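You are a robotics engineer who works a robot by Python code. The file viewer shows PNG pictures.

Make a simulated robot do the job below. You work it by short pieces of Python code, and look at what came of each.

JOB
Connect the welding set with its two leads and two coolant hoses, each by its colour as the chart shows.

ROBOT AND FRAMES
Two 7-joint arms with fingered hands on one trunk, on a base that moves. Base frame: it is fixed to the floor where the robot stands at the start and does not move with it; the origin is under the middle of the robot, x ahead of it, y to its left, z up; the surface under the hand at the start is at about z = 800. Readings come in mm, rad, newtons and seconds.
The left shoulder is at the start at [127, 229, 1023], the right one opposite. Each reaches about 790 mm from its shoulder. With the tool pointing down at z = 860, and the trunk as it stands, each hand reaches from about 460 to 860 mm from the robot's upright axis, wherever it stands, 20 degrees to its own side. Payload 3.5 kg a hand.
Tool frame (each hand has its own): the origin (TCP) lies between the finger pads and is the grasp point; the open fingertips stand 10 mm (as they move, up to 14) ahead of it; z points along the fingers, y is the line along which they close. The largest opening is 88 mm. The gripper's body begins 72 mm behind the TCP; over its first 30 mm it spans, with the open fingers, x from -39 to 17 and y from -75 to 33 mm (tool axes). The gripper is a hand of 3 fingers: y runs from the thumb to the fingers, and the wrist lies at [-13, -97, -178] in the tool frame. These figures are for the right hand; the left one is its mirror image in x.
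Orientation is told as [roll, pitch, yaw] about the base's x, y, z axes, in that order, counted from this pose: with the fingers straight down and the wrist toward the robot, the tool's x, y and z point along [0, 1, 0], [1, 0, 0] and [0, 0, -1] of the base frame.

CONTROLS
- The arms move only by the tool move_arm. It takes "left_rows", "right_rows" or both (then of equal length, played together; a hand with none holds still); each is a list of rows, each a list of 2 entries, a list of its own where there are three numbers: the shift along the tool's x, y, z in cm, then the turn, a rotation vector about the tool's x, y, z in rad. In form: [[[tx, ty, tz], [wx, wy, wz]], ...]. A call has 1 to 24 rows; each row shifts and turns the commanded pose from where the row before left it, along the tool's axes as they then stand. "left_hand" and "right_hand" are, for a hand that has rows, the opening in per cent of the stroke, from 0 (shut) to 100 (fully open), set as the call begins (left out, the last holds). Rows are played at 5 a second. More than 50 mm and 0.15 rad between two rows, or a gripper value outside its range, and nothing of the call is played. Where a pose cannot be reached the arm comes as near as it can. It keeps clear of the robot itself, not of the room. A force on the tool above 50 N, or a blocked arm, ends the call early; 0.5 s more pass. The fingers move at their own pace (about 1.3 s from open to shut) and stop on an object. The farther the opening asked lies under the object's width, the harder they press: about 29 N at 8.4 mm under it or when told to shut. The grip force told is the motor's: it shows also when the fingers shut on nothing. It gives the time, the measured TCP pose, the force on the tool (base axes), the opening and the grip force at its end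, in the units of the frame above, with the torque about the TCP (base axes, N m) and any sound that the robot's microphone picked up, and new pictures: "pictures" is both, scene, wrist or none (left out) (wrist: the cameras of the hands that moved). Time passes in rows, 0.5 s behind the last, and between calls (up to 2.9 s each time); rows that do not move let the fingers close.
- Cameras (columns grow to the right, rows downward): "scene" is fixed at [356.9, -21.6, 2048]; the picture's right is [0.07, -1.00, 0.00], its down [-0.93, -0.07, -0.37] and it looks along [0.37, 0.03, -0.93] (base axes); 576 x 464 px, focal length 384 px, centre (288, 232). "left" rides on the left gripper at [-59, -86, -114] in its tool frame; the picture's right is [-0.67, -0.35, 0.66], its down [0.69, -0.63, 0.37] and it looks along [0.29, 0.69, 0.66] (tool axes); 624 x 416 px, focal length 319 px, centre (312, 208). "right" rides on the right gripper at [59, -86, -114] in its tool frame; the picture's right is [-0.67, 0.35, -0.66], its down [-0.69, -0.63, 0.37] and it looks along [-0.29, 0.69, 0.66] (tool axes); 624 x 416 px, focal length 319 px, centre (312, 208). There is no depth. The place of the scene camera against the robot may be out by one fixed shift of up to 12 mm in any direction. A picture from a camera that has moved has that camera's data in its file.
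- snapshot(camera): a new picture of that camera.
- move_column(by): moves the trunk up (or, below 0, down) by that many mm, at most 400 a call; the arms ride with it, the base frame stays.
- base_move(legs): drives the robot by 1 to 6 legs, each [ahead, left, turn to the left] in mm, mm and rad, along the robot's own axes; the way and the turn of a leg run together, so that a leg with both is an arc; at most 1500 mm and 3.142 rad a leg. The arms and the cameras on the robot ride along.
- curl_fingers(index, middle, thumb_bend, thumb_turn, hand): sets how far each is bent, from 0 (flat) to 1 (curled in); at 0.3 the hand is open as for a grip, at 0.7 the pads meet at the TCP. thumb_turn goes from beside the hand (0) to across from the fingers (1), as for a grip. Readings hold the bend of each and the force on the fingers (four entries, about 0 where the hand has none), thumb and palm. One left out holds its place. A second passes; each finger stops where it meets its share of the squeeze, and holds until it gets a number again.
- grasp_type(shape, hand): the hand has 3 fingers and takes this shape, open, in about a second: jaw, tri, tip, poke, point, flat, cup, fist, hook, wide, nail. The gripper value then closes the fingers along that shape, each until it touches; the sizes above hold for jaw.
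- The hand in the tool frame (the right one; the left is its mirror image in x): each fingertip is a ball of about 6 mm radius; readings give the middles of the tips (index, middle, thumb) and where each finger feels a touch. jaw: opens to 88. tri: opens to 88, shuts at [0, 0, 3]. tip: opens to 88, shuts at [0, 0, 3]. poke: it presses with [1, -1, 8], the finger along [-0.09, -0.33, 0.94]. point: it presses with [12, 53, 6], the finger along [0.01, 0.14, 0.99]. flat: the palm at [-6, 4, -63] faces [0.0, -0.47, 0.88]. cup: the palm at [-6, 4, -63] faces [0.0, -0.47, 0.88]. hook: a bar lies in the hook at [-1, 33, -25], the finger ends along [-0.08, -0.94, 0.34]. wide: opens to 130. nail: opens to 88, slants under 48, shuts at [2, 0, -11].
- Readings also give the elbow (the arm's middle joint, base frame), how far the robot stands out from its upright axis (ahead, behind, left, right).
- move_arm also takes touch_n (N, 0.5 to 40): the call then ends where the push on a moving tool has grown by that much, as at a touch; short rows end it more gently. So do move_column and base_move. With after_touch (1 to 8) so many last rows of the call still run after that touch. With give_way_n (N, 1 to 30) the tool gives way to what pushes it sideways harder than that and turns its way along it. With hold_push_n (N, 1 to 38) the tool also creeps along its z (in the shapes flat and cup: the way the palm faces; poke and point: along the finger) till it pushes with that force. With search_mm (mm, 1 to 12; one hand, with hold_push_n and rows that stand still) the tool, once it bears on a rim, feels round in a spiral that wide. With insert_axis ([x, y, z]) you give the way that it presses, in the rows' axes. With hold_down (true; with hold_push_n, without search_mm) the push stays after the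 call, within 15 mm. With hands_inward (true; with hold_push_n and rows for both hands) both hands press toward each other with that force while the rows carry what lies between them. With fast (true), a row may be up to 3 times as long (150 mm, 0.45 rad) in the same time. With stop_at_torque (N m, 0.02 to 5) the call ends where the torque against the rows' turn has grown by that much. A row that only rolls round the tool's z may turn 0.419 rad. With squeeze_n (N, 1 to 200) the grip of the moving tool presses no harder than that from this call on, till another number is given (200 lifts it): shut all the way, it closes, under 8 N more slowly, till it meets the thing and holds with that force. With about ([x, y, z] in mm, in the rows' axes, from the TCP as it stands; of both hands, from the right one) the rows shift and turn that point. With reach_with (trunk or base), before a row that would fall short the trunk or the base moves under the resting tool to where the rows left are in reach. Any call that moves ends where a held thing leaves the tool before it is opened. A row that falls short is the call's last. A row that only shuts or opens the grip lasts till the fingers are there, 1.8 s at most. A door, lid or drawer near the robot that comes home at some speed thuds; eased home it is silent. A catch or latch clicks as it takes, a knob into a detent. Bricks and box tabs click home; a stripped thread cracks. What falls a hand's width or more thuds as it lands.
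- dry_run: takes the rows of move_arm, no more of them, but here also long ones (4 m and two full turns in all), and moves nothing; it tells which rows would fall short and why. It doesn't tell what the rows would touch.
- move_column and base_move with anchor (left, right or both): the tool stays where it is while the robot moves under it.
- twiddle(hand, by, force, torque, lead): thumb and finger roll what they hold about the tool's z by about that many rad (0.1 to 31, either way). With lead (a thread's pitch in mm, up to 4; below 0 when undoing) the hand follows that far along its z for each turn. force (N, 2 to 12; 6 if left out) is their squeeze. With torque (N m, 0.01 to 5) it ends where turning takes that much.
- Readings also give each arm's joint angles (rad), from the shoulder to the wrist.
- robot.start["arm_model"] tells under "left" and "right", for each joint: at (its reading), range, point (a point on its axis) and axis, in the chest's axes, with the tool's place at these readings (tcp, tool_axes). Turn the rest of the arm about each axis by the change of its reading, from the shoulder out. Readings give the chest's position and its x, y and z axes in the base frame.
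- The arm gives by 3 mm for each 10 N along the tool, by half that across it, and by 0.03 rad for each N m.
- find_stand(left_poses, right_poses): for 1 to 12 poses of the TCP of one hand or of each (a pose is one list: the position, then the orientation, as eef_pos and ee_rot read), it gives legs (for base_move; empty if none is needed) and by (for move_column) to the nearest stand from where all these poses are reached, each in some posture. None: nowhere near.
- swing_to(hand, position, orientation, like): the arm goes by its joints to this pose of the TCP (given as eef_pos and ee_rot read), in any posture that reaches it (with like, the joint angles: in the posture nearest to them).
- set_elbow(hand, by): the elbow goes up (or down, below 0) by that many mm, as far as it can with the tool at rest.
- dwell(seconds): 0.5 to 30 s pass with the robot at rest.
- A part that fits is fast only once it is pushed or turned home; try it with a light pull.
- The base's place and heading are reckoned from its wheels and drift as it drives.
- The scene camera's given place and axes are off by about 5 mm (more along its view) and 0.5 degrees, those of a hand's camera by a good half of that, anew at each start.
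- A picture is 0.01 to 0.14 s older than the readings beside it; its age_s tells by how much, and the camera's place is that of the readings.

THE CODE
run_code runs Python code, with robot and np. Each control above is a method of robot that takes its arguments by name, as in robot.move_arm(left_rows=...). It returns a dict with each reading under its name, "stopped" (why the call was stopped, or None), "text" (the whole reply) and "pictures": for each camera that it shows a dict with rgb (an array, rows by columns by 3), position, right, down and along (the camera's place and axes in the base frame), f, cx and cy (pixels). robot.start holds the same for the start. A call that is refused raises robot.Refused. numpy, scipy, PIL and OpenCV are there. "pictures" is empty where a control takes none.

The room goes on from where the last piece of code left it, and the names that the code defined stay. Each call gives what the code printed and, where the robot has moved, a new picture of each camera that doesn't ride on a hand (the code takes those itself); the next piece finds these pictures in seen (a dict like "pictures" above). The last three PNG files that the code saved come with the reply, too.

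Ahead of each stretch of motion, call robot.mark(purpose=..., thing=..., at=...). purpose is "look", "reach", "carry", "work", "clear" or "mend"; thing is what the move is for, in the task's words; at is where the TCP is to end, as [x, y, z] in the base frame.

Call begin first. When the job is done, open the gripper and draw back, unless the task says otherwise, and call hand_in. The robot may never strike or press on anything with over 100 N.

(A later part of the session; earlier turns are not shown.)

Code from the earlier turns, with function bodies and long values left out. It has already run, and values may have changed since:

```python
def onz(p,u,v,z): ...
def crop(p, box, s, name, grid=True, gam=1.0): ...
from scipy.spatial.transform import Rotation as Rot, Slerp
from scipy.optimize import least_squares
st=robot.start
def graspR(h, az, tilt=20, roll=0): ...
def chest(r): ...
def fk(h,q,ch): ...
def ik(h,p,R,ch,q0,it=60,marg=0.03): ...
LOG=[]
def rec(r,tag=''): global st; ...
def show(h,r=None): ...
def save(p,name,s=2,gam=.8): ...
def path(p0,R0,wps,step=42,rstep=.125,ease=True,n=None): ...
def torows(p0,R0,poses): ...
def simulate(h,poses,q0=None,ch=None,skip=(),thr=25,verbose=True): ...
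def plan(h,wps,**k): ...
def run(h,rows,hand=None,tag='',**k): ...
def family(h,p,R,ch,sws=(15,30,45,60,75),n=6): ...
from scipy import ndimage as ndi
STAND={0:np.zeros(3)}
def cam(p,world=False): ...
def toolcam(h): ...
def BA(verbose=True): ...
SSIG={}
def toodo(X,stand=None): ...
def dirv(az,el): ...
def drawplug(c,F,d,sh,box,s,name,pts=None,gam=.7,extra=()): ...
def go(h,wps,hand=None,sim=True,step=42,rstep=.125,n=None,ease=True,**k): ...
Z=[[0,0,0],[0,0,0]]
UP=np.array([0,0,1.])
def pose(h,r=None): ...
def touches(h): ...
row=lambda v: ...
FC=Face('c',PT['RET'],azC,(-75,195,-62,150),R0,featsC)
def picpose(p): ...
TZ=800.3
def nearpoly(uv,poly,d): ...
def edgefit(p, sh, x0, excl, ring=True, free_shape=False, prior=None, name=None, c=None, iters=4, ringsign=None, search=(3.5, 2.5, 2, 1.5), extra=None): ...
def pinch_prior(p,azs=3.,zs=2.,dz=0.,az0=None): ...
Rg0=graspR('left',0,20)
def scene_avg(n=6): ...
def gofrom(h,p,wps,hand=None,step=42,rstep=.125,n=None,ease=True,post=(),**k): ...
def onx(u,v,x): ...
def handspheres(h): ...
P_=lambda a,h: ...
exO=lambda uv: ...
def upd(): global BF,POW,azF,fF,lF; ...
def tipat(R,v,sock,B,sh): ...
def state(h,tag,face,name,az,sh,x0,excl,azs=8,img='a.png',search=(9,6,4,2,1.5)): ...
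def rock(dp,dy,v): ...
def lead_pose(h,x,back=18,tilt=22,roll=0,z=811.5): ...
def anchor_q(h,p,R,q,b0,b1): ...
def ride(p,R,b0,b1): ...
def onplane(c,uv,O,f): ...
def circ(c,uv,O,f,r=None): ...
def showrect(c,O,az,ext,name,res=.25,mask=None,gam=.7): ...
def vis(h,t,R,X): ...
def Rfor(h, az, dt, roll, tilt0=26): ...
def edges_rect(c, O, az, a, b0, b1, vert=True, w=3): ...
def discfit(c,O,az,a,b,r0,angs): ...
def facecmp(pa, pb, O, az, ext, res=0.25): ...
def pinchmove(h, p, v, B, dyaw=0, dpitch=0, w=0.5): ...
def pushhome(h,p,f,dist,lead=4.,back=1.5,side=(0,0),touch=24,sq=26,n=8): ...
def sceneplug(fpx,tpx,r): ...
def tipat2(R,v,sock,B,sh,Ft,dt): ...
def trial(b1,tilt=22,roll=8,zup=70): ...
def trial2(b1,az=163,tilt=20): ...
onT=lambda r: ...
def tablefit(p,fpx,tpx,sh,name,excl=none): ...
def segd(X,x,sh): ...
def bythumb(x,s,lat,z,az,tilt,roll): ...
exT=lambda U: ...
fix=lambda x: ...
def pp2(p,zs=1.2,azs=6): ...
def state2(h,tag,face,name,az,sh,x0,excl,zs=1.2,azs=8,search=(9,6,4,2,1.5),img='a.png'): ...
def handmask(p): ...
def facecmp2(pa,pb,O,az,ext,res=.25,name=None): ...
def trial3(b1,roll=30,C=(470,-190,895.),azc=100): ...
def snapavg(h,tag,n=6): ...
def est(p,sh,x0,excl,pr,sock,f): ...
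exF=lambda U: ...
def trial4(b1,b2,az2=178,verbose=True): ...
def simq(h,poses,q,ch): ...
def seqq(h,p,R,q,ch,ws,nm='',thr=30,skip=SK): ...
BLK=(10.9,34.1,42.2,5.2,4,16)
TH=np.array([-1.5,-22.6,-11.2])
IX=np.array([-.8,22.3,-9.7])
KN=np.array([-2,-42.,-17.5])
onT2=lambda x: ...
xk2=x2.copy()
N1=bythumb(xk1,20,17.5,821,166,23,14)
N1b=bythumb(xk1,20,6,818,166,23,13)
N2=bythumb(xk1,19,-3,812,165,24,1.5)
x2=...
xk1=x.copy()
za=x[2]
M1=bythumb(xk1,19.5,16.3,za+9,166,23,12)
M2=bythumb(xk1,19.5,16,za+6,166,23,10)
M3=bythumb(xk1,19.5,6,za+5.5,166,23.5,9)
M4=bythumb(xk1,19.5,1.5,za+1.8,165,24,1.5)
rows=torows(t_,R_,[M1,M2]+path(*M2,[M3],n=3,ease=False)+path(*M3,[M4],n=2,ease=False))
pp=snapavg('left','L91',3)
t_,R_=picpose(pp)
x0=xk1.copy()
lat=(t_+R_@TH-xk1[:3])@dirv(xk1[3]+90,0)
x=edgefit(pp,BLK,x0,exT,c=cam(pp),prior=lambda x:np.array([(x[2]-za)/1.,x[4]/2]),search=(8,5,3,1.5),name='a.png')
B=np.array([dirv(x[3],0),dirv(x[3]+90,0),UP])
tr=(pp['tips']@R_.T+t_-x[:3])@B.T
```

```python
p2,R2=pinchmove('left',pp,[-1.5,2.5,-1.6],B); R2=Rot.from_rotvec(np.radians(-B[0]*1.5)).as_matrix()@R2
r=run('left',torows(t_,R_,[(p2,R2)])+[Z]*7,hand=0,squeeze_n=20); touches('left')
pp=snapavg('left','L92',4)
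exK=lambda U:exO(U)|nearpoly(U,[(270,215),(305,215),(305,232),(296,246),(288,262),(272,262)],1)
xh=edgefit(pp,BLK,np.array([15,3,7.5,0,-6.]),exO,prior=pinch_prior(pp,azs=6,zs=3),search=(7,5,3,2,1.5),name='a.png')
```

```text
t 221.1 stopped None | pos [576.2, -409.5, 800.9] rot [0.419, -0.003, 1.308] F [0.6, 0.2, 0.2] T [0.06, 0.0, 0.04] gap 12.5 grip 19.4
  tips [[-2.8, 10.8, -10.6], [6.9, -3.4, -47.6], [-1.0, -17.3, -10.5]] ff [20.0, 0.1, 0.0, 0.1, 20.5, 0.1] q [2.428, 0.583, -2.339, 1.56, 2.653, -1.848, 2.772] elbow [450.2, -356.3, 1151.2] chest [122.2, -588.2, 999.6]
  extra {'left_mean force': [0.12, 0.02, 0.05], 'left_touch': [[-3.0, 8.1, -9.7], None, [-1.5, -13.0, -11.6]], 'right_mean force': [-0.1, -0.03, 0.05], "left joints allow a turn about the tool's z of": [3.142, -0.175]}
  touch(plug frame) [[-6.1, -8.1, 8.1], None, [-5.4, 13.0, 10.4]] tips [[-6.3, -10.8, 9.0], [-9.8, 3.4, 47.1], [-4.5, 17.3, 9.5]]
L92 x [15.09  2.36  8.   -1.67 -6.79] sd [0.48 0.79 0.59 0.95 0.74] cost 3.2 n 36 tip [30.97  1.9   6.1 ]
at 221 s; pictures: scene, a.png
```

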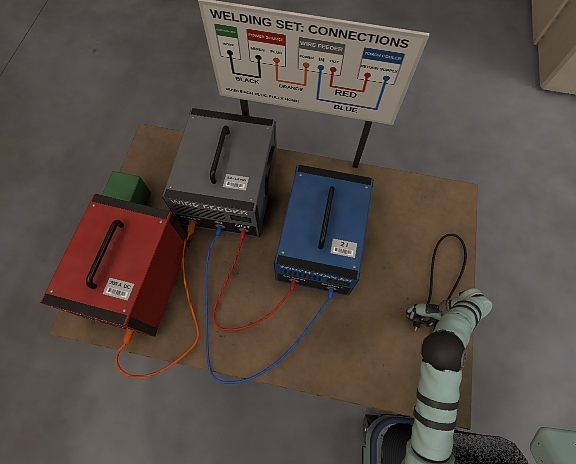

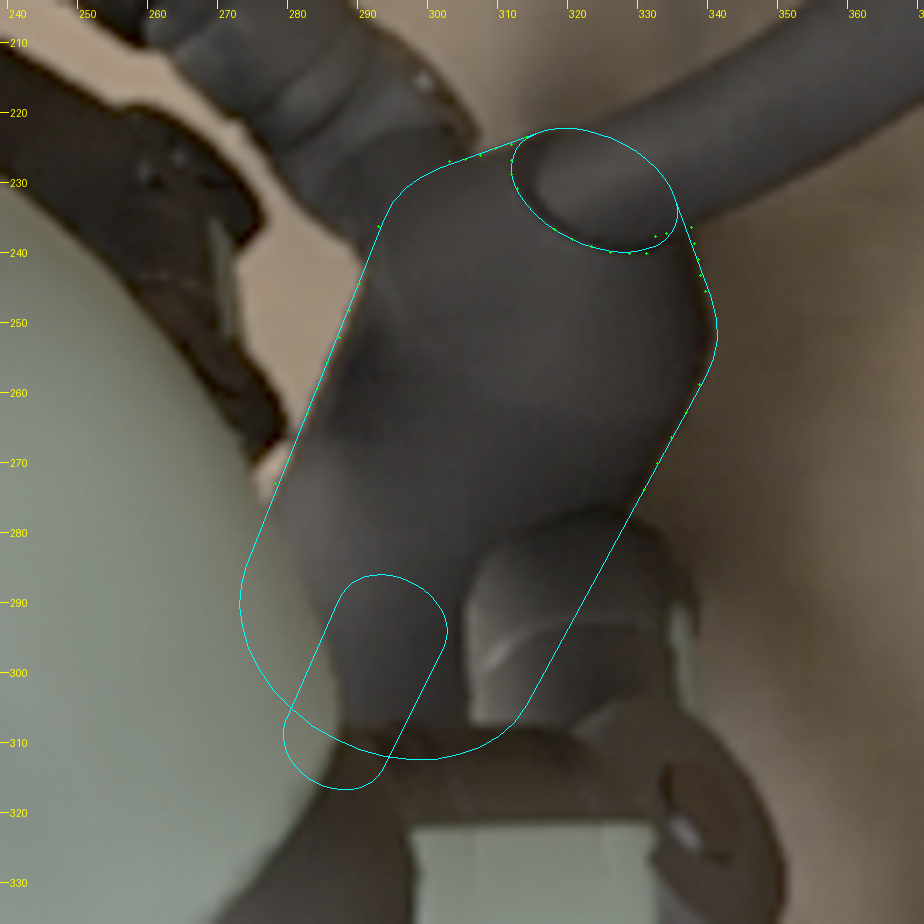

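```python
robot.mark(purpose='carry',thing='black lead plug to power source MINUS',at=[470,592,845])
p,R=pose('left'); H0=(np.array([530,-385,895.]),graspR('left',88,24,8))
r=go('left',[(p+[-2,8,42],graspR('left',152,24,0)),H0]); touches('left')
if not r['stopped'] and st['left_finger_gap']>9:
    r=rec(robot.base_move(legs=[[5,232,0]])); show('left'); show('right'); print(st['robot x, y, heading']); CUR=8; STAND[8]=STAND[7].copy(); SSIG[8]=[5,5,8]
pp=snapavg('left','L93',3); save(pp,'b.png'); pr=snapavg('right','R11',3); save(pr,'c.png')
xh=edgefit(pp,BLK,xh,exO,prior=pinch_prior(pp,azs=6,zs=3),search=(9,6,3,2,1.5),name='a.png')
```

```text
sim n 13 err 0.0 dq 0.11 q [ 2.52  1.23 -1.95  2.29  1.9  -1.71  1.84] elbow [ 371. -189. 1177.] {}
t 224.3 stopped None | pos [528.4, -386.7, 893.8] rot [0.414, 0.142, -0.035] F [-0.3, 0.2, -1.3] T [0.01, -0.02, 0.03] gap 12.2 grip 19.7
  tips [[-2.8, 10.8, -10.6], [6.6, -2.5, -49.5], [-2.8, -15.8, -11.1]] ff [20.6, 0.0, 0.1, 0.2, 20.7, 0.1] q [2.529, 1.234, -1.946, 2.302, 1.916, -1.712, 1.85] elbow [368.0, -188.4, 1181.1] chest [122.1, -587.7, 998.8]
  extra {'left_touch': [[-2.9, 7.7, -9.9], None, [-3.2, -13.0, -10.9]], "left joints allow a turn about the tool's z of": [1.92, -1.396]}
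  at [ 528.76 -386.56  894.44] err [-1.24 -1.56 -0.56] [-0.23  0.14 -0.  ]
  touch(plug frame) [[-6.1, -7.7, 8.3], None, [-6.7, 13.0, 9.1]] tips [[-6.3, -10.8, 9.0], [-10.7, 2.5, 48.8], [-6.4, 15.8, 9.5]]
t 226.4 stopped None | pos [534.7, -151.3, 892.7] rot [0.413, 0.141, -0.035] F [-0.1, -0.2, -0.5] T [-0.01, -0.04, 0.02] gap 12.2 grip 19.7
  tips [[-2.2, 11.0, -9.9], [6.6, -2.5, -49.5], [-2.8, -15.8, -11.1]] ff [21.2, 0.0, 0.0, 0.1, 21.4, 0.1] q [2.529, 1.234, -1.948, 2.302, 1.916, -1.712, 1.852] elbow [374.9, 44.5, 1180.2] chest [126.0, -351.1, 998.6]
  extra {'left_touch': [[-2.2, 7.7, -10.1], None, [-2.0, -13.5, -11.5]]}
t 226.4 stopped None | pos [458.4, -577.1, 1185.7] rot [0.001, 0.002, -0.002] F [-0.4, 1.0, 0.0] T [-0.03, 0.03, 0.0] gap 87.4 grip 0.1
  tips [[4.7, 49.3, 1.7], [-8.9, 49.9, 2.8], [-0.6, -50.1, 1.1]] ff [0.0, 0.1, 0.0, 0.0, 0.0, 0.0] q [2.789, 1.534, -1.309, 1.897, -2.112, 2.377, -3.019] elbow [277.3, -806.1, 1191.2] chest [126.0, -351.1, 998.6]
  extra {'left_touch': [[-2.2, 7.7, -10.1], None, [-2.0, -13.5, -11.5]]}
[49.0, -348.4, 0.002]
L93 x [15.26  3.71 10.47  4.84  0.43] sd [0.46 0.88 0.66 1.06 0.83] cost 3.4 n 39 tip [31.2   5.06 10.59]
at 227 s; pictures: scene, b.png, c.png, a.png
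```

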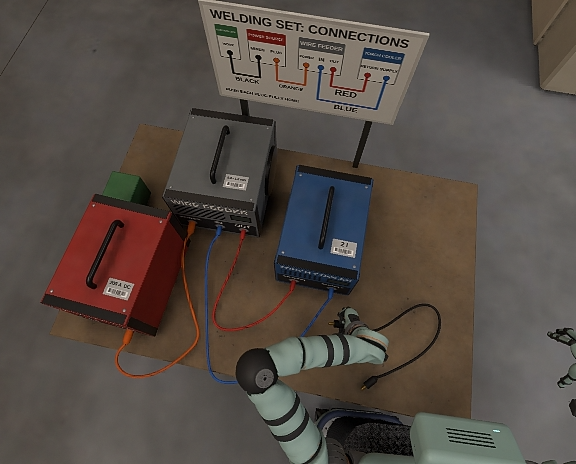

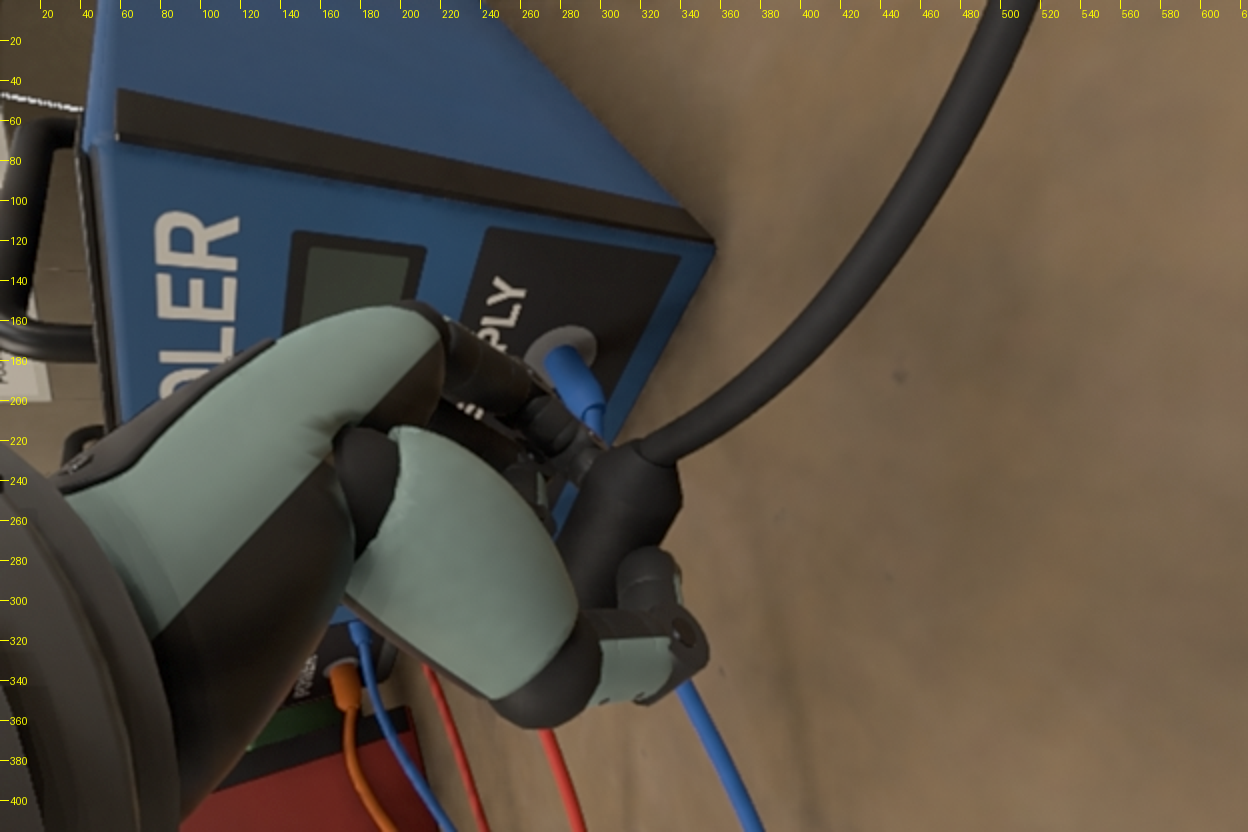

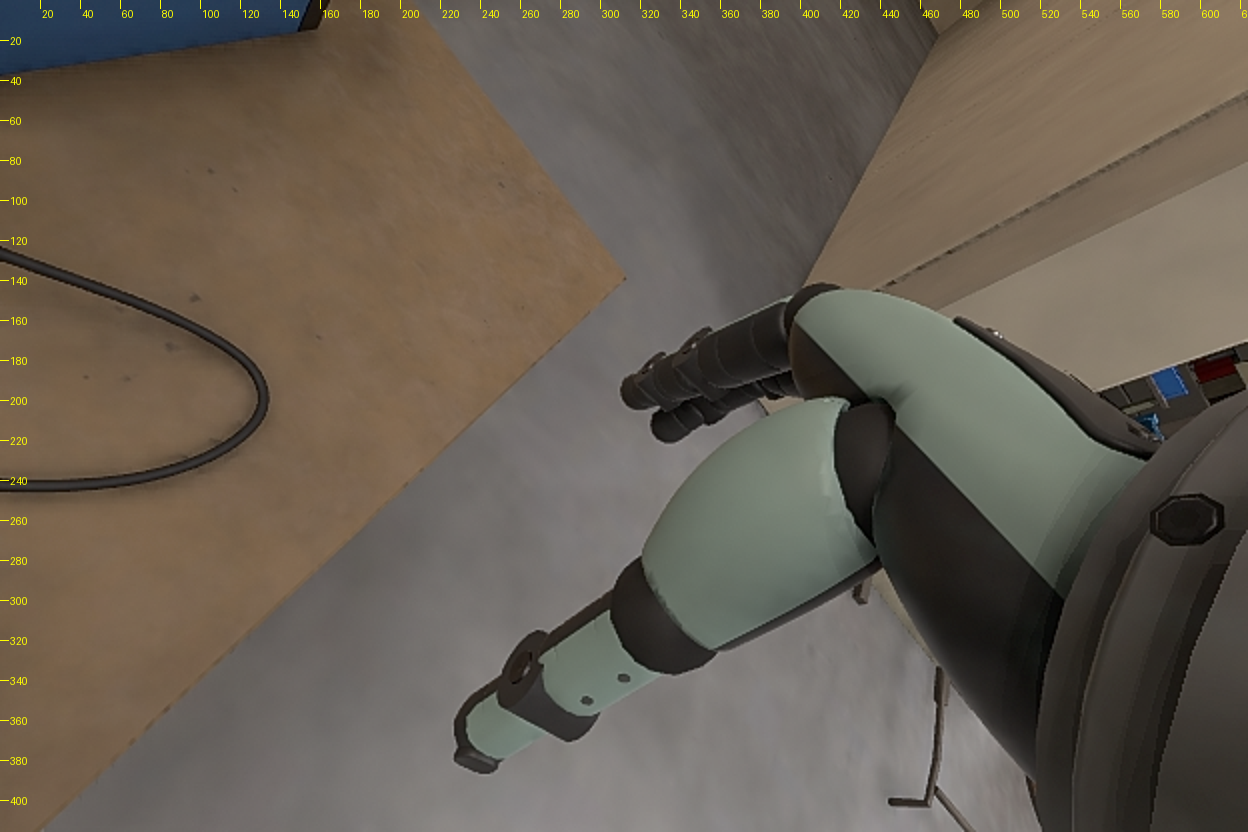

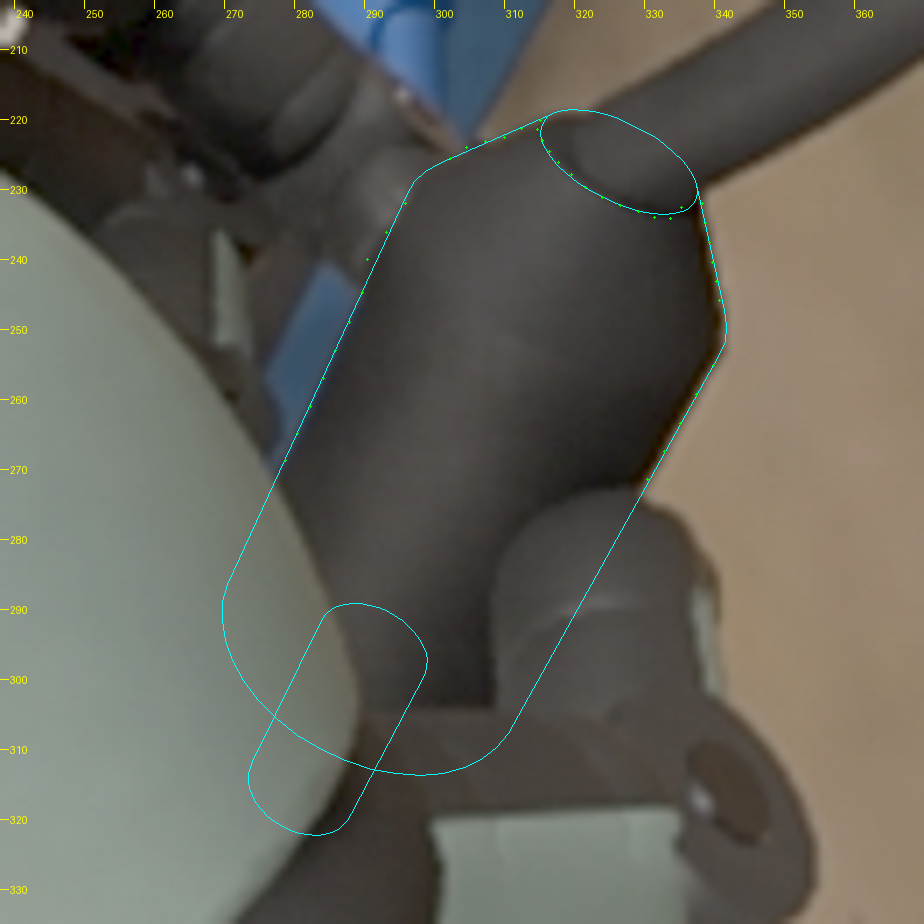

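```python
print(FC.add(pp,sr=24)); BA(False); print(STAND[8])
S=scene_avg(8); cS=cam(S); crop(S,(350,360,400,410),18,'a.png',.7); crop(pp,(110,330,215,400),10,'b.png',.9)
def hs(h,p,R,q=None,ch=None):
    n,X,r=handspheres(h); X=X@R.T+p; n=list(n)
    if q is not None:
        pts=fk(h,q,ch)[2]
        for nm,a,b,rr in [('upper',pts[1],pts[3],58),('fore',pts[3],pts[4],56),('fore',pts[4],pts[5],48)]:
            for t in np.linspace(0,1,7): X=np.vstack([X,a+(b-a)*t]); r=np.r_[r,rr]; n.append(nm)
    return n,X,r
def mutual(A,B_):
    D=np.linalg.norm(A[1][:,None]-B_[1][None],axis=2)-A[2][:,None]-B_[2][None]; i,j=np.unravel_index(D.argmin(),D.shape); return round(D.min()),A[0][i],B_[0][j]
```

```text
5
[  0.2    1.86 -10.05]
at 227 s; pictures: a.png, b.png
```

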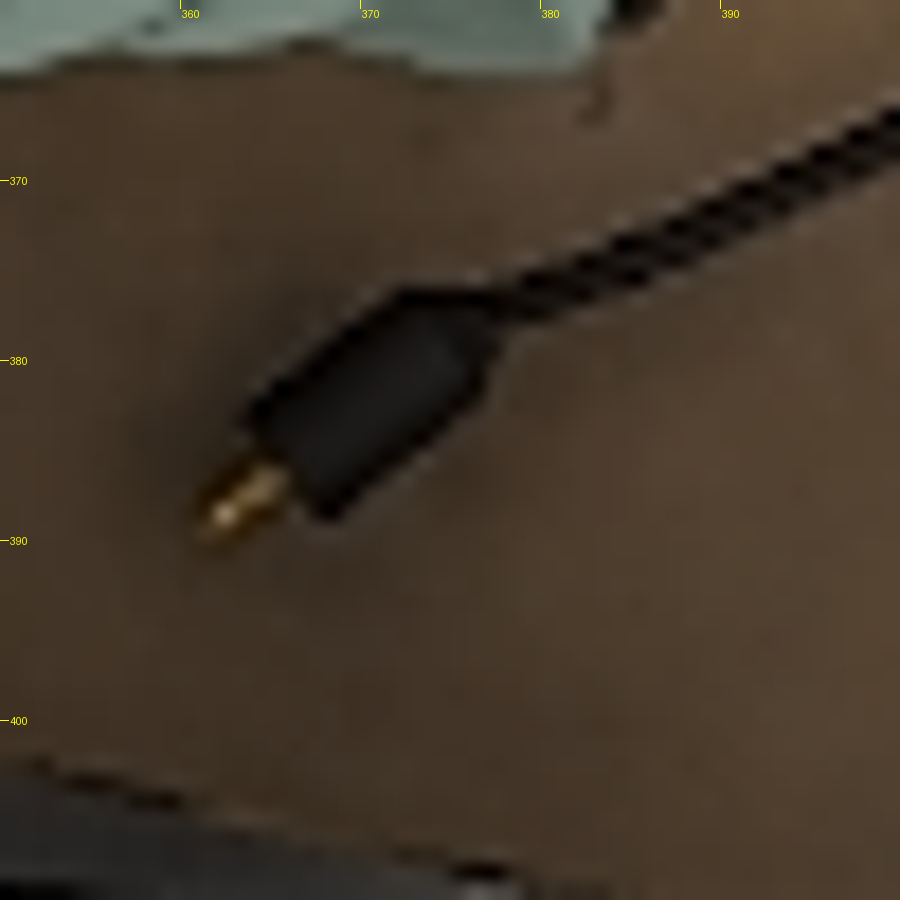

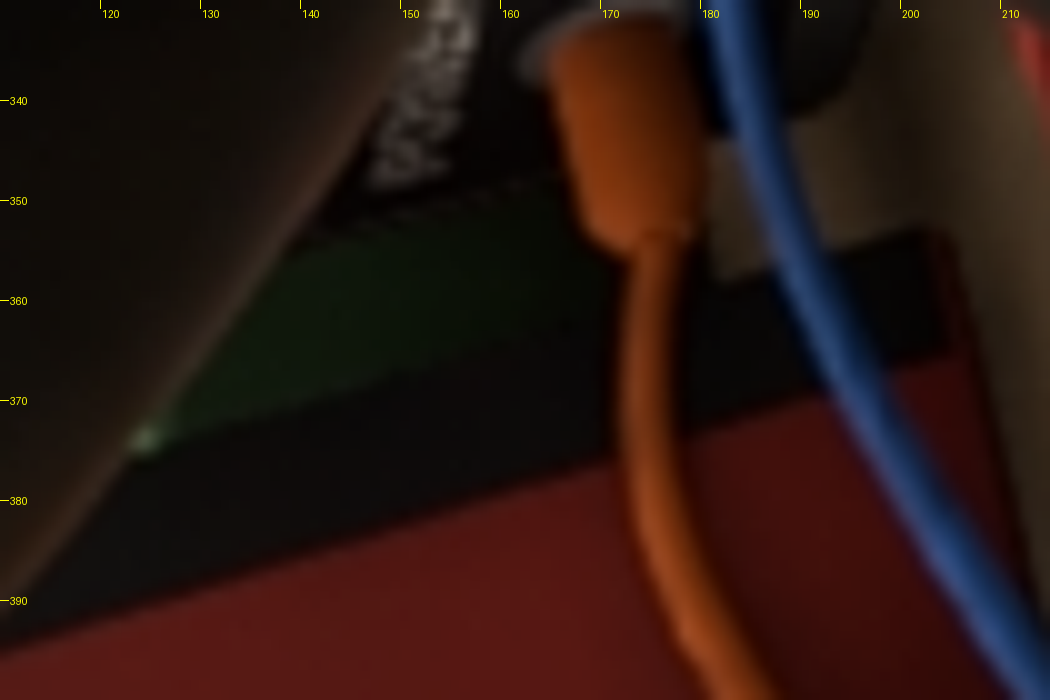

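```python
xk2=sceneplug((365.8,385.7),(377,377.3),10.9); xk2[:3]=toodo(xk2[:3]); print(xk2, onz(cS,366,404,TZ))
def rev_pose(x,back=21,tilt=25,roll=0,z=811.3):
    R=graspR('left',x[3],tilt,roll); G=x[:3]-dirv(x[3],0)*back; G[2]=z
    return G-R@np.array([2,-2.5,-11.]),R
ch=chest(st); ql=np.array(st['left_joint angles']); qr=np.array(st['right_joint angles']); pL,RL=pose('left'); pR,RR=pose('right'); AL=hs('left',pL,RL,ql,ch)
for tilt in (22,30):
    p2,R2=rev_pose(xk2,tilt=tilt); print(tilt,p2); family('right',p2,R2,ch,sws=(35,60))
    ws=[(p2-R2[:,2]*70+[10,-25,0],R2),(p2,R2)]; q=qr.copy(); worst=(999,)
    for P_,R_ in path(pR,RR,ws):
        q,e=ik('right',P_,R_,ch,q); m=mutual(AL,hs('right',P_,R_,q,ch)); worst=min(worst,m)
    print('  end',q,e,worst,fk('right',q,ch)[2][3].round()); simulate('right',path(pR,RR,ws),qr,ch)
    poses,rows=plan('right',ws); print(robot.dry_run(right_rows=rows)['text'][:300])
```

```text
[ 374.41 -249.59  811.2   127.89    0.  ] [ 325.81 -253.75  800.3 ]
22 [ 387.88 -262.84  800.35]
  sw 35 [ 2.61  0.49 -2.11  2.39  0.5  -0.72  2.96] [ 422. -538. 1195.] {}
  sw 60 [ 2.24  0.65 -1.81  2.4   0.89 -0.96  2.46] [ 469. -603. 1111.] {}
  sw 60 [ 2.24  0.65 -1.81  2.4  -2.76  0.96 -1.19] [ 469. -603. 1111.] {}
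  end [ 1.86  0.68 -1.47  2.4  -2.74  1.27 -1.67] 0.0021625347135520176 (54, 'cam', 'palm') [ 483. -639. 1009.]
sim n 14 err 0.0 dq 0.19 q [ 1.86  0.68 -1.47  2.4  -2.74  1.27 -1.67] elbow [ 483. -639. 1009.] {}
every row is in reach
right fingertips at the last pose, as now bent (base frame): [[423.0, -230.0, 801.0], [432.0, -239.0, 795.0], [348.0, -294.0, 800.0]]
30 [ 386.96 -261.66  800.77]
  sw 35 [ 2.61  0.49 -2.21  2.39  0.13 -0.68 -2.97] [ 423. -540. 1194.] {}
  sw 60 [ 2.21  0.7  -1.86  2.4   0.68 -0.81  2.55] [ 470. -621. 1103.] {}
  sw 60 [ 2.15  0.72 -1.8   2.4  -2.83  0.84 -1.11] [ 473. -630. 1088.] {}
  end [ 1.75  0.74 -1.44  2.4  -2.74  1.12 -1.62] 0.0026111763596923083 (69, 'cam', 'palm') [ 477. -665.  985.]
sim n 14 err 0.0 dq 0.22 q [ 1.75  0.74 -1.44  2.4  -2.74  1.12 -1.62] elbow [ 477. -665.  985.] {}
every row is in reach
right fingertips at the last pose, as now bent (base frame): [[423.0, -228.0, 803.0], [431.0, -237.0, 795.0], [348.0, -293.0, 801.0]]
at 227 s; pictures: scene
```

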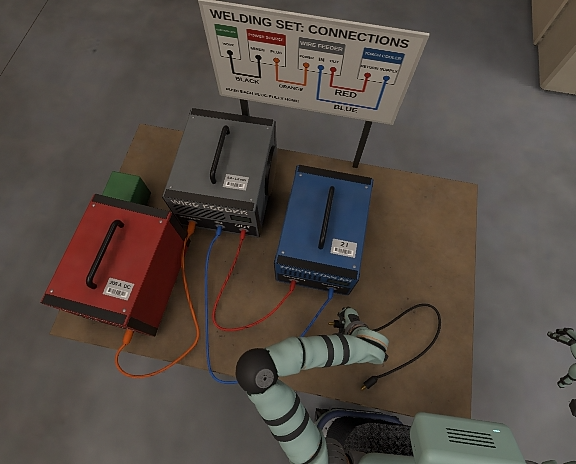

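```python
p2,R2=rev_pose(xk2,tilt=26)
robot.mark(purpose='reach',thing='second plug of the black lead',at=p2.tolist())
rec(robot.grasp_type(shape='nail',hand='right'))
r=go('right',[(p2-R2[:,2]*130+[15,-45,0],R2),(p2-R2[:,2]*42,R2)],hand=37)
pr=snapavg('right','R12',4); save(pr,'b.png')
```

```text
sim n 13 err 0.0 dq 0.22 q [ 1.9   0.81 -1.41  2.42 -2.56  1.13 -1.67] elbow [ 475. -674. 1035.] {}
t 231.1 stopped None | pos [397.9, -274.3, 839.4] rot [0.454, 0.0, 0.661] F [-0.6, -0.4, 0.1] T [0.0, 0.01, 0.0] gap 32.7 grip 0.1
  tips [[0.9, 21.8, -10.2], [-7.3, -3.5, -39.9], [1.2, -23.1, -12.2]] ff [0.1, 0.0, 0.0, 0.0, 0.0, 0.0] q [1.899, 0.796, -1.388, 2.435, -2.567, 1.168, -1.67] elbow [475.0, -673.1, 1035.0] chest [127.4, -352.3, 999.2]
  extra {'left_touch': [[-1.7, 8.1, -10.4], None, [-0.9, -12.7, -10.8]], "right joints allow a turn about the tool's z of": [1.571, -0.698]}
  at [ 397.44 -275.14  840.13] err [-1.29  1.64  1.85] [-0.05  0.01  0.02]
at 231 s; pictures: scene, b.png
```

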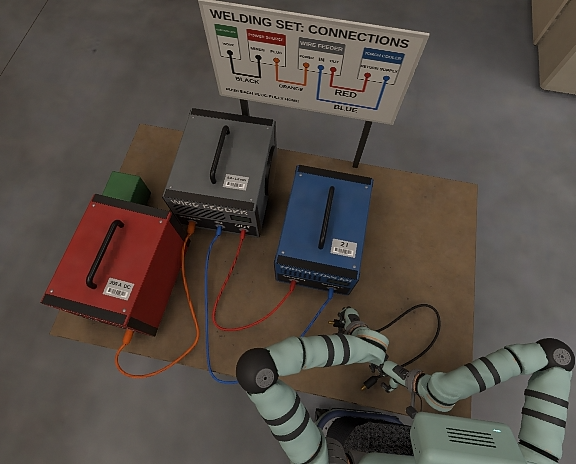

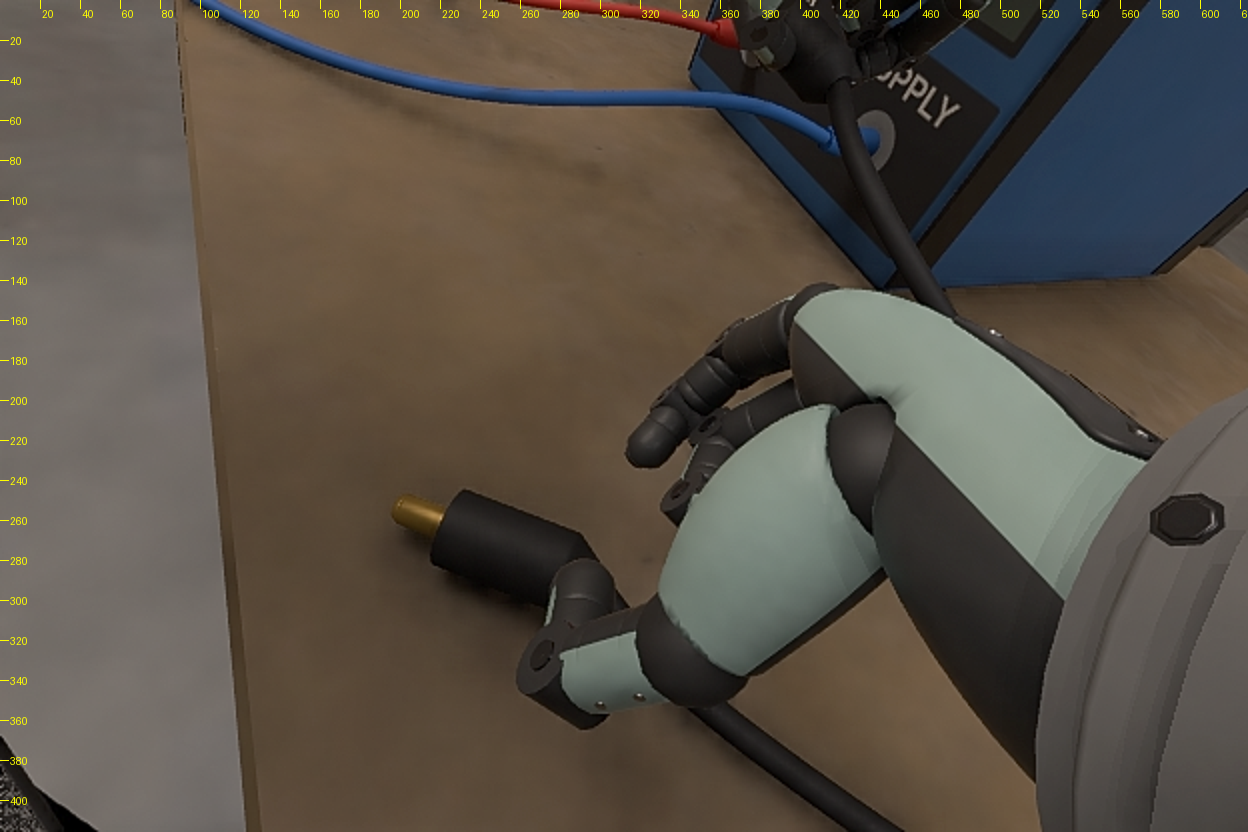

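```python
def plugcam(p):
    tc=toolcam(p['h']); return dict(tc,rgb=p['rgb'],position=Rg0@tc['position'],right=Rg0@tc['right'],down=Rg0@tc['down'],along=Rg0@tc['along'])
def sidefit(c,sh,x0,excl,prior=None,search=(6,4,2,1.5),name=None,tag='',gam=.55):
    img=ndi.gaussian_filter(c['rgb'].astype(float)**.6,(.5,.5,0))
    def pj(X):
        q=X-c['position']; z=q@c['along']; return np.stack([c['cx']+c['f']*(q@c['right'])/z,c['cy']+c['f']*(q@c['down'])/z],-1)
    r,Lc,L,rt,rp,Lp=sh
    def model(x,behind):
        F=x[:3]; d=dirv(x[3],x[4]); w=c['position']-F; wa=w@d; a=w-wa*d; D=np.linalg.norm(a); a/=D; b=np.cross(d,a)
        pt=lambda s,rr,t:F-np.outer(s,d)+(rr*np.cos(t))[:,None]*a+(rr*np.sin(t))[:,None]*b
        out=[]; t0=np.arccos(r/D); tp=np.arccos(rp/D); k=(r-rt)/(L-Lc); t1=np.arccos(np.clip((r+k*(Lc+wa))/D,-1,1))
        for sg in(1,-1):
            s=np.linspace(1.5,Lc-1,16); out.append((pt(s,r+0*s,sg*t0+0*s),pt(s+.1,r+0*s,sg*t0+0*s)))
            s=np.linspace(Lc+1,L-2,4); out.append((pt(s,r-k*(s-Lc),sg*t1+0*s),pt(s+.1,r-k*(s+.1-Lc),sg*t1+0*s)))
            s=np.linspace(-Lp+3,-4,7); out.append((pt(s,rp+0*s,sg*tp+0*s),pt(s+.1,rp+0*s,sg*tp+0*s)))
            t=sg*np.linspace(.6,1.15,4)+(0 if behind else np.pi); out.append((pt(0*t,r+0*t,t),pt(0*t,r+0*t,t+.01)))
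        u=np.array([-1.,0,1.]); T=F+d*(Lp+abs(wa-Lp)/D*2.2)+np.outer(u,b); out.append((T,T+b*.1))
        U=np.vstack([pj(o[0]) for o in out]); T=np.vstack([pj(o[1]) for o in out])-U; T/=np.linalg.norm(T,axis=1)[:,None]
        return U,np.stack([-T[:,1],T[:,0]],1)
    x=np.array(x0[:5],float)
    for sr in search:
        behind=(c['position']-x[:3])@dirv(x[3],x[4])<0
        U,N=model(x,behind); ts=np.arange(-sr,sr+.01,.25); Q=U[:,None]+ts[None,:,None]*N[:,None]
        smp=lambda Q:np.stack([ndi.map_coordinates(img[...,k],[Q[...,1]-.5,Q[...,0]-.5],order=2) for k in range(3)],-1)
        g=np.linalg.norm(smp(Q+.6*N[:,None])-smp(Q-.6*N[:,None]),axis=-1); i=g.argmax(1); n=np.arange(len(U))
        ok=(i>0)&(i<len(ts)-1)&(g.max(1)>.45)&~excl(U); i=np.clip(i,1,len(ts)-2)
        off=ts[i]+.125*(g[n,i-1]-g[n,i+1])/np.minimum(g[n,i-1]-2*g[n,i]+g[n,i+1],-1e-6); E=U+np.clip(off,-sr,sr)[:,None]*N
        def f(x):
            rr=[(((model(x,behind)[0]-E)*N).sum(1)/.7)[ok]]
            if prior is not None: rr.append(prior(x))
            return np.concatenate(rr)
        s=least_squares(f,x,loss='soft_l1',jac='3-point'); x=s.x
    sd=np.sqrt(np.diag(np.linalg.inv(s.jac.T@s.jac+1e-9*np.eye(5)))); print(tag,'x',x,'sd',sd,'cost',round(s.cost,1),'n',ok.sum(),'tip',x[:3]+dirv(x[3],x[4])*Lp)
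    if name:
        m=pj(x[:3]-dirv(x[3],x[4])*L*.3).astype(int); w=int(40*c['f']/np.linalg.norm(c['position']-x[:3])/1.0*.95)+8; drawplug(c,x[:3],dirv(x[3],x[4]),sh,(m[0]-w,m[1]-w,m[0]+w,m[1]+w),max(4,int(480/w)),name,E[ok],gam=gam)
    return x
c=cam(pr); F=onz(c,223,263,811); T=onz(c,298,292,811); x0=np.r_[F,np.degrees(np.arctan2(*(F-T)[[1,0]])),0]; print(x0)
exRo=lambda U:(U[:,0]>268)&(U[:,1]>276)
x=sidefit(c,BLK,x0,exRo,prior=lambda x:np.array([(x[2]-TZ-10.8)/1.,x[4]/3]),name='a.png')
print(FC.add(pr,sr=14) if False else '')
```

```text
[ 374.35 -249.09  811.    135.21    0.  ]
 x [ 375.23 -249.86  811.28  131.36   -6.41] sd [0.24 0.35 0.66 0.83 1.28] cost 9.3 n 54 tip [ 364.72 -237.92  809.49]
at 231 s; pictures: a.png
```

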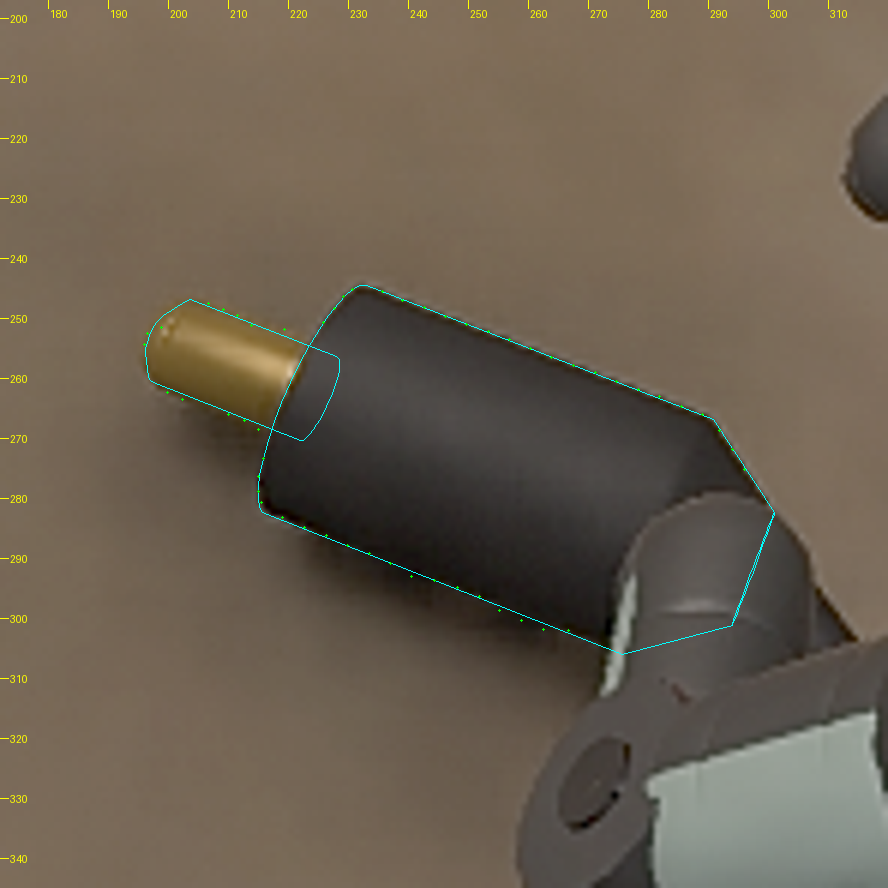

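```python
xk2=x.copy(); p2,R2=rev_pose(xk2,back=22,tilt=24,z=813.3)
r=gofrom('right',pr,[(p2,R2)],n=4)
pr=snapavg('right','R13',4); c=cam(pr)
exRg=lambda U:nearpoly(U,[(268,300),(272,284),(280,278),(292,278),(304,286),(310,303),(326,299),(330,270),(345,235),(420,235),(420,380),(250,380)],2.5)|nearpoly(U,[(311,222),(322,205),(360,170),(380,230),(330,236),(316,234)],2.5)
x=sidefit(c,BLK,xk2,exRg,prior=lambda x:np.array([(x[2]-xk2[2])/1.5,(x[4]+6)/2,(x[3]-xk2[3])/1.5]),name='a.png')
t_,R_=picpose(pr); B=np.array([dirv(x[3],x[4]),dirv(x[3]+90,0),dirv(x[3],x[4]+90)]); tr=(pr['tips']@R_.T+t_-x[:3])@B.T; print(tr); save(pr,'b.png')
```

```text
t 232.3 stopped None | pos [391.2, -262.8, 802.8] rot [0.417, 0.002, 0.721] F [1.1, 0.7, 0.5] T [0.0, 0.0, 0.02] gap 32.7 grip 0.0
  tips [[0.9, 21.8, -10.2], [-7.3, -3.5, -39.9], [1.2, -23.1, -12.2]] ff [0.1, 1.3, 0.0, 0.0, 0.0, 0.0] q [1.852, 0.705, -1.473, 2.379, -2.67, 1.15, -1.698] elbow [483.5, -649.1, 1012.5] chest [127.4, -352.3, 999.2]
  extra {'left_touch': [[-2.0, 7.2, -10.2], None, [-1.2, -13.2, -10.8]], 'right_touch': [None, [-6.8, 0.0, -20.4], None], "right joints allow a turn about the tool's z of": [1.745, -2.967]}
  touch(plug frame) [None, [-0.6, 0.0, 21.5], None] tips [[-4.3, 21.8, 9.3], [-6.8, -3.5, 40.0], [-5.3, -23.1, 11.1]]
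 x [ 373.17 -247.32  810.61  131.24   -2.88] sd [0.31 0.32 0.61 0.77 1.12] cost 9.4 n 45 tip [ 362.64 -235.3   809.8 ]
[[-27.06 -25.1   -0.15]
 [-47.92   0.05  22.69]
 [-27.84  19.79   1.93]]
at 232 s; pictures: scene, a.png, b.png
```

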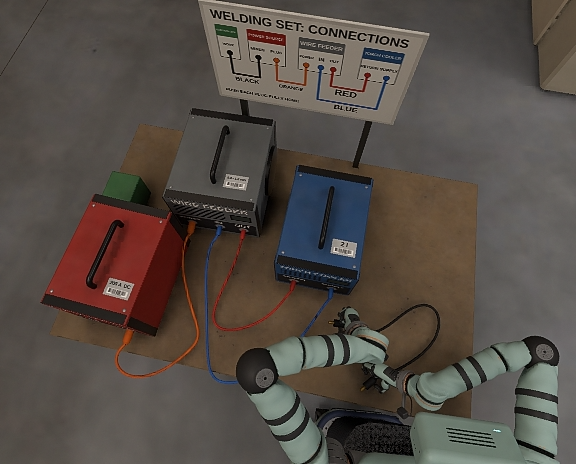

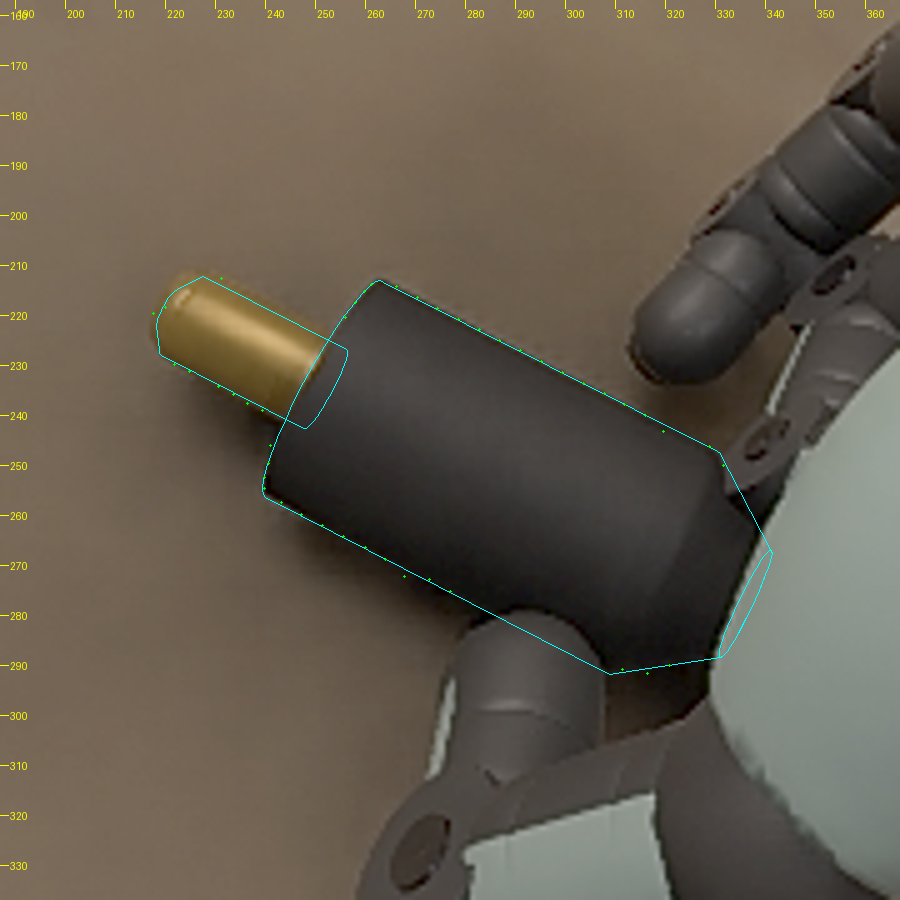

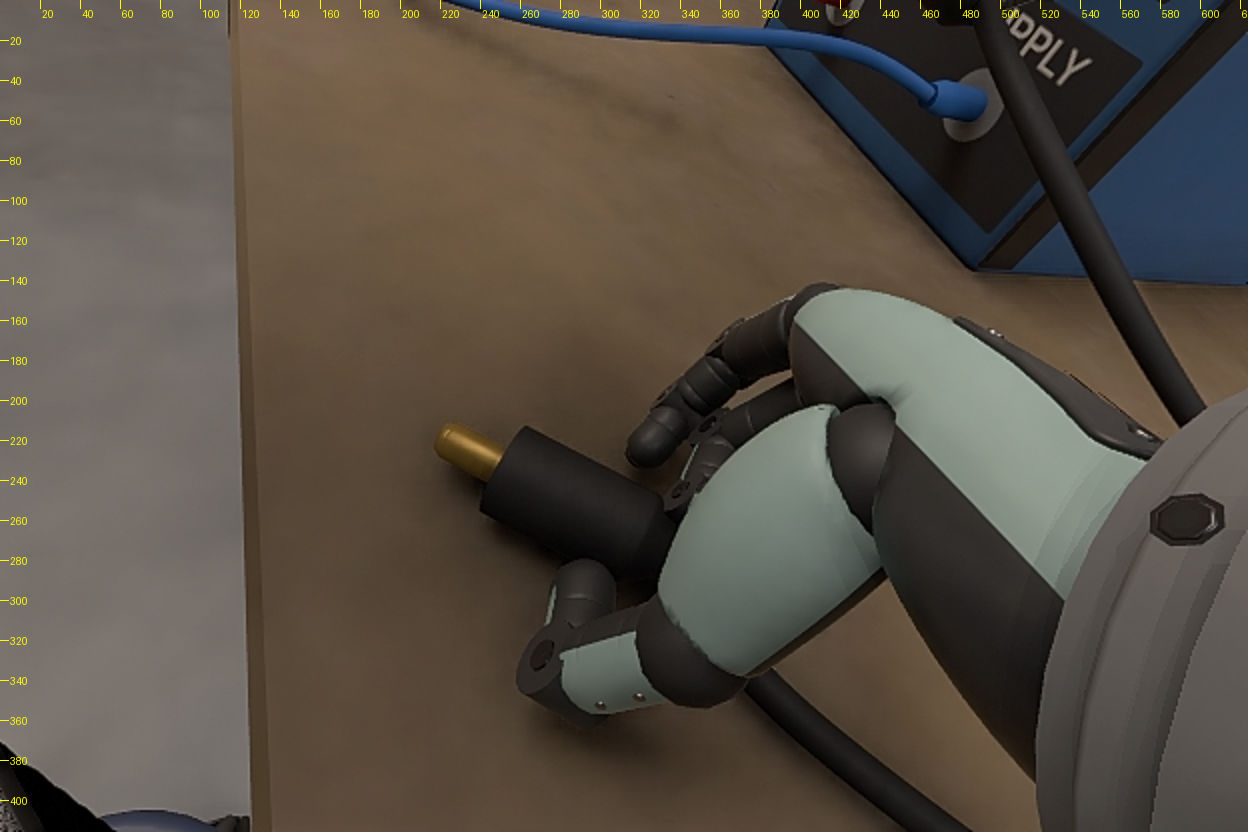

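```python
p,R=pose('right')
r=run('right',[Z]+[row(B[0]*1.4+B[1]*.3-UP*.15)]*3+[Z]*4,hand=0,squeeze_n=20)
pr=snapavg('right','R14',4)
def revprior(p,zs=2.5,azs=8):
    tp=p['tips']@Rg0.T; mid=(tp[0]+tp[2])/2
    def g(x):
        d=dirv(x[3],x[4]); c=x[:3]+d*((mid-x[:3])@d); return np.array([(c[1]-mid[1])/.8,(c[2]-mid[2])/zs,x[3]/azs,x[4]/25])
    return g
exRc=lambda U:nearpoly(U,[(268,300),(270,275),(280,266),(295,264),(308,274),(314,295),(326,295),(330,270),(345,235),(420,235),(420,380),(250,380)],2.5)|nearpoly(U,[(303,228),(322,205),(360,170),(380,230),(340,256),(305,240)],2.5)
xr=sidefit(plugcam(pr),BLK,np.array([21,2,7,0,-7.]),exRc,prior=revprior(pr),name='a.png',search=(8,5,3,1.5)); print(pr['tips']@Rg0.T,st['right_touch'])
```

```text
t 235.4 stopped None | pos [386.4, -260.9, 801.1] rot [0.422, 0.004, 0.721] F [-0.8, -0.7, 1.1] T [0.0, 0.0, 0.0] gap 12.1 grip 20.1
  tips [[3.3, 11.0, -9.0], [-7.1, -2.3, -49.3], [2.1, -16.4, -10.9]] ff [22.9, 0.1, 0.0, 0.1, 22.7, 0.0] q [1.855, 0.689, -1.473, 2.384, -2.684, 1.169, -1.684] elbow [483.4, -647.2, 1009.8] chest [127.4, -352.3, 999.2]
  extra {'left_mean force': [0.24, -0.22, -0.8], 'left_touch': [[-2.0, 7.7, -9.4], None, [-0.5, -11.7, -11.4]], 'right_mean force': [0.85, -0.39, 0.87], 'right_touch': [[3.2, 8.7, -8.5], None, [2.4, -13.0, -10.8]], "right joints allow a turn about the tool's z of": [1.745, -2.793]}
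 x [ 23.87  10.14  15.41   2.57 -11.76] sd [0.19 0.55 0.82 0.8  1.05] cost 18.0 n 32 tip [39.51 10.84 12.15]
[[  0.02 -11.     9.59]
 [-23.53   2.3   43.9 ]
 [ -1.75  16.4   10.96]] [[3.2, 8.7, -8.5], None, [2.4, -13.0, -10.8]]
at 235 s; pictures: scene, a.png
```

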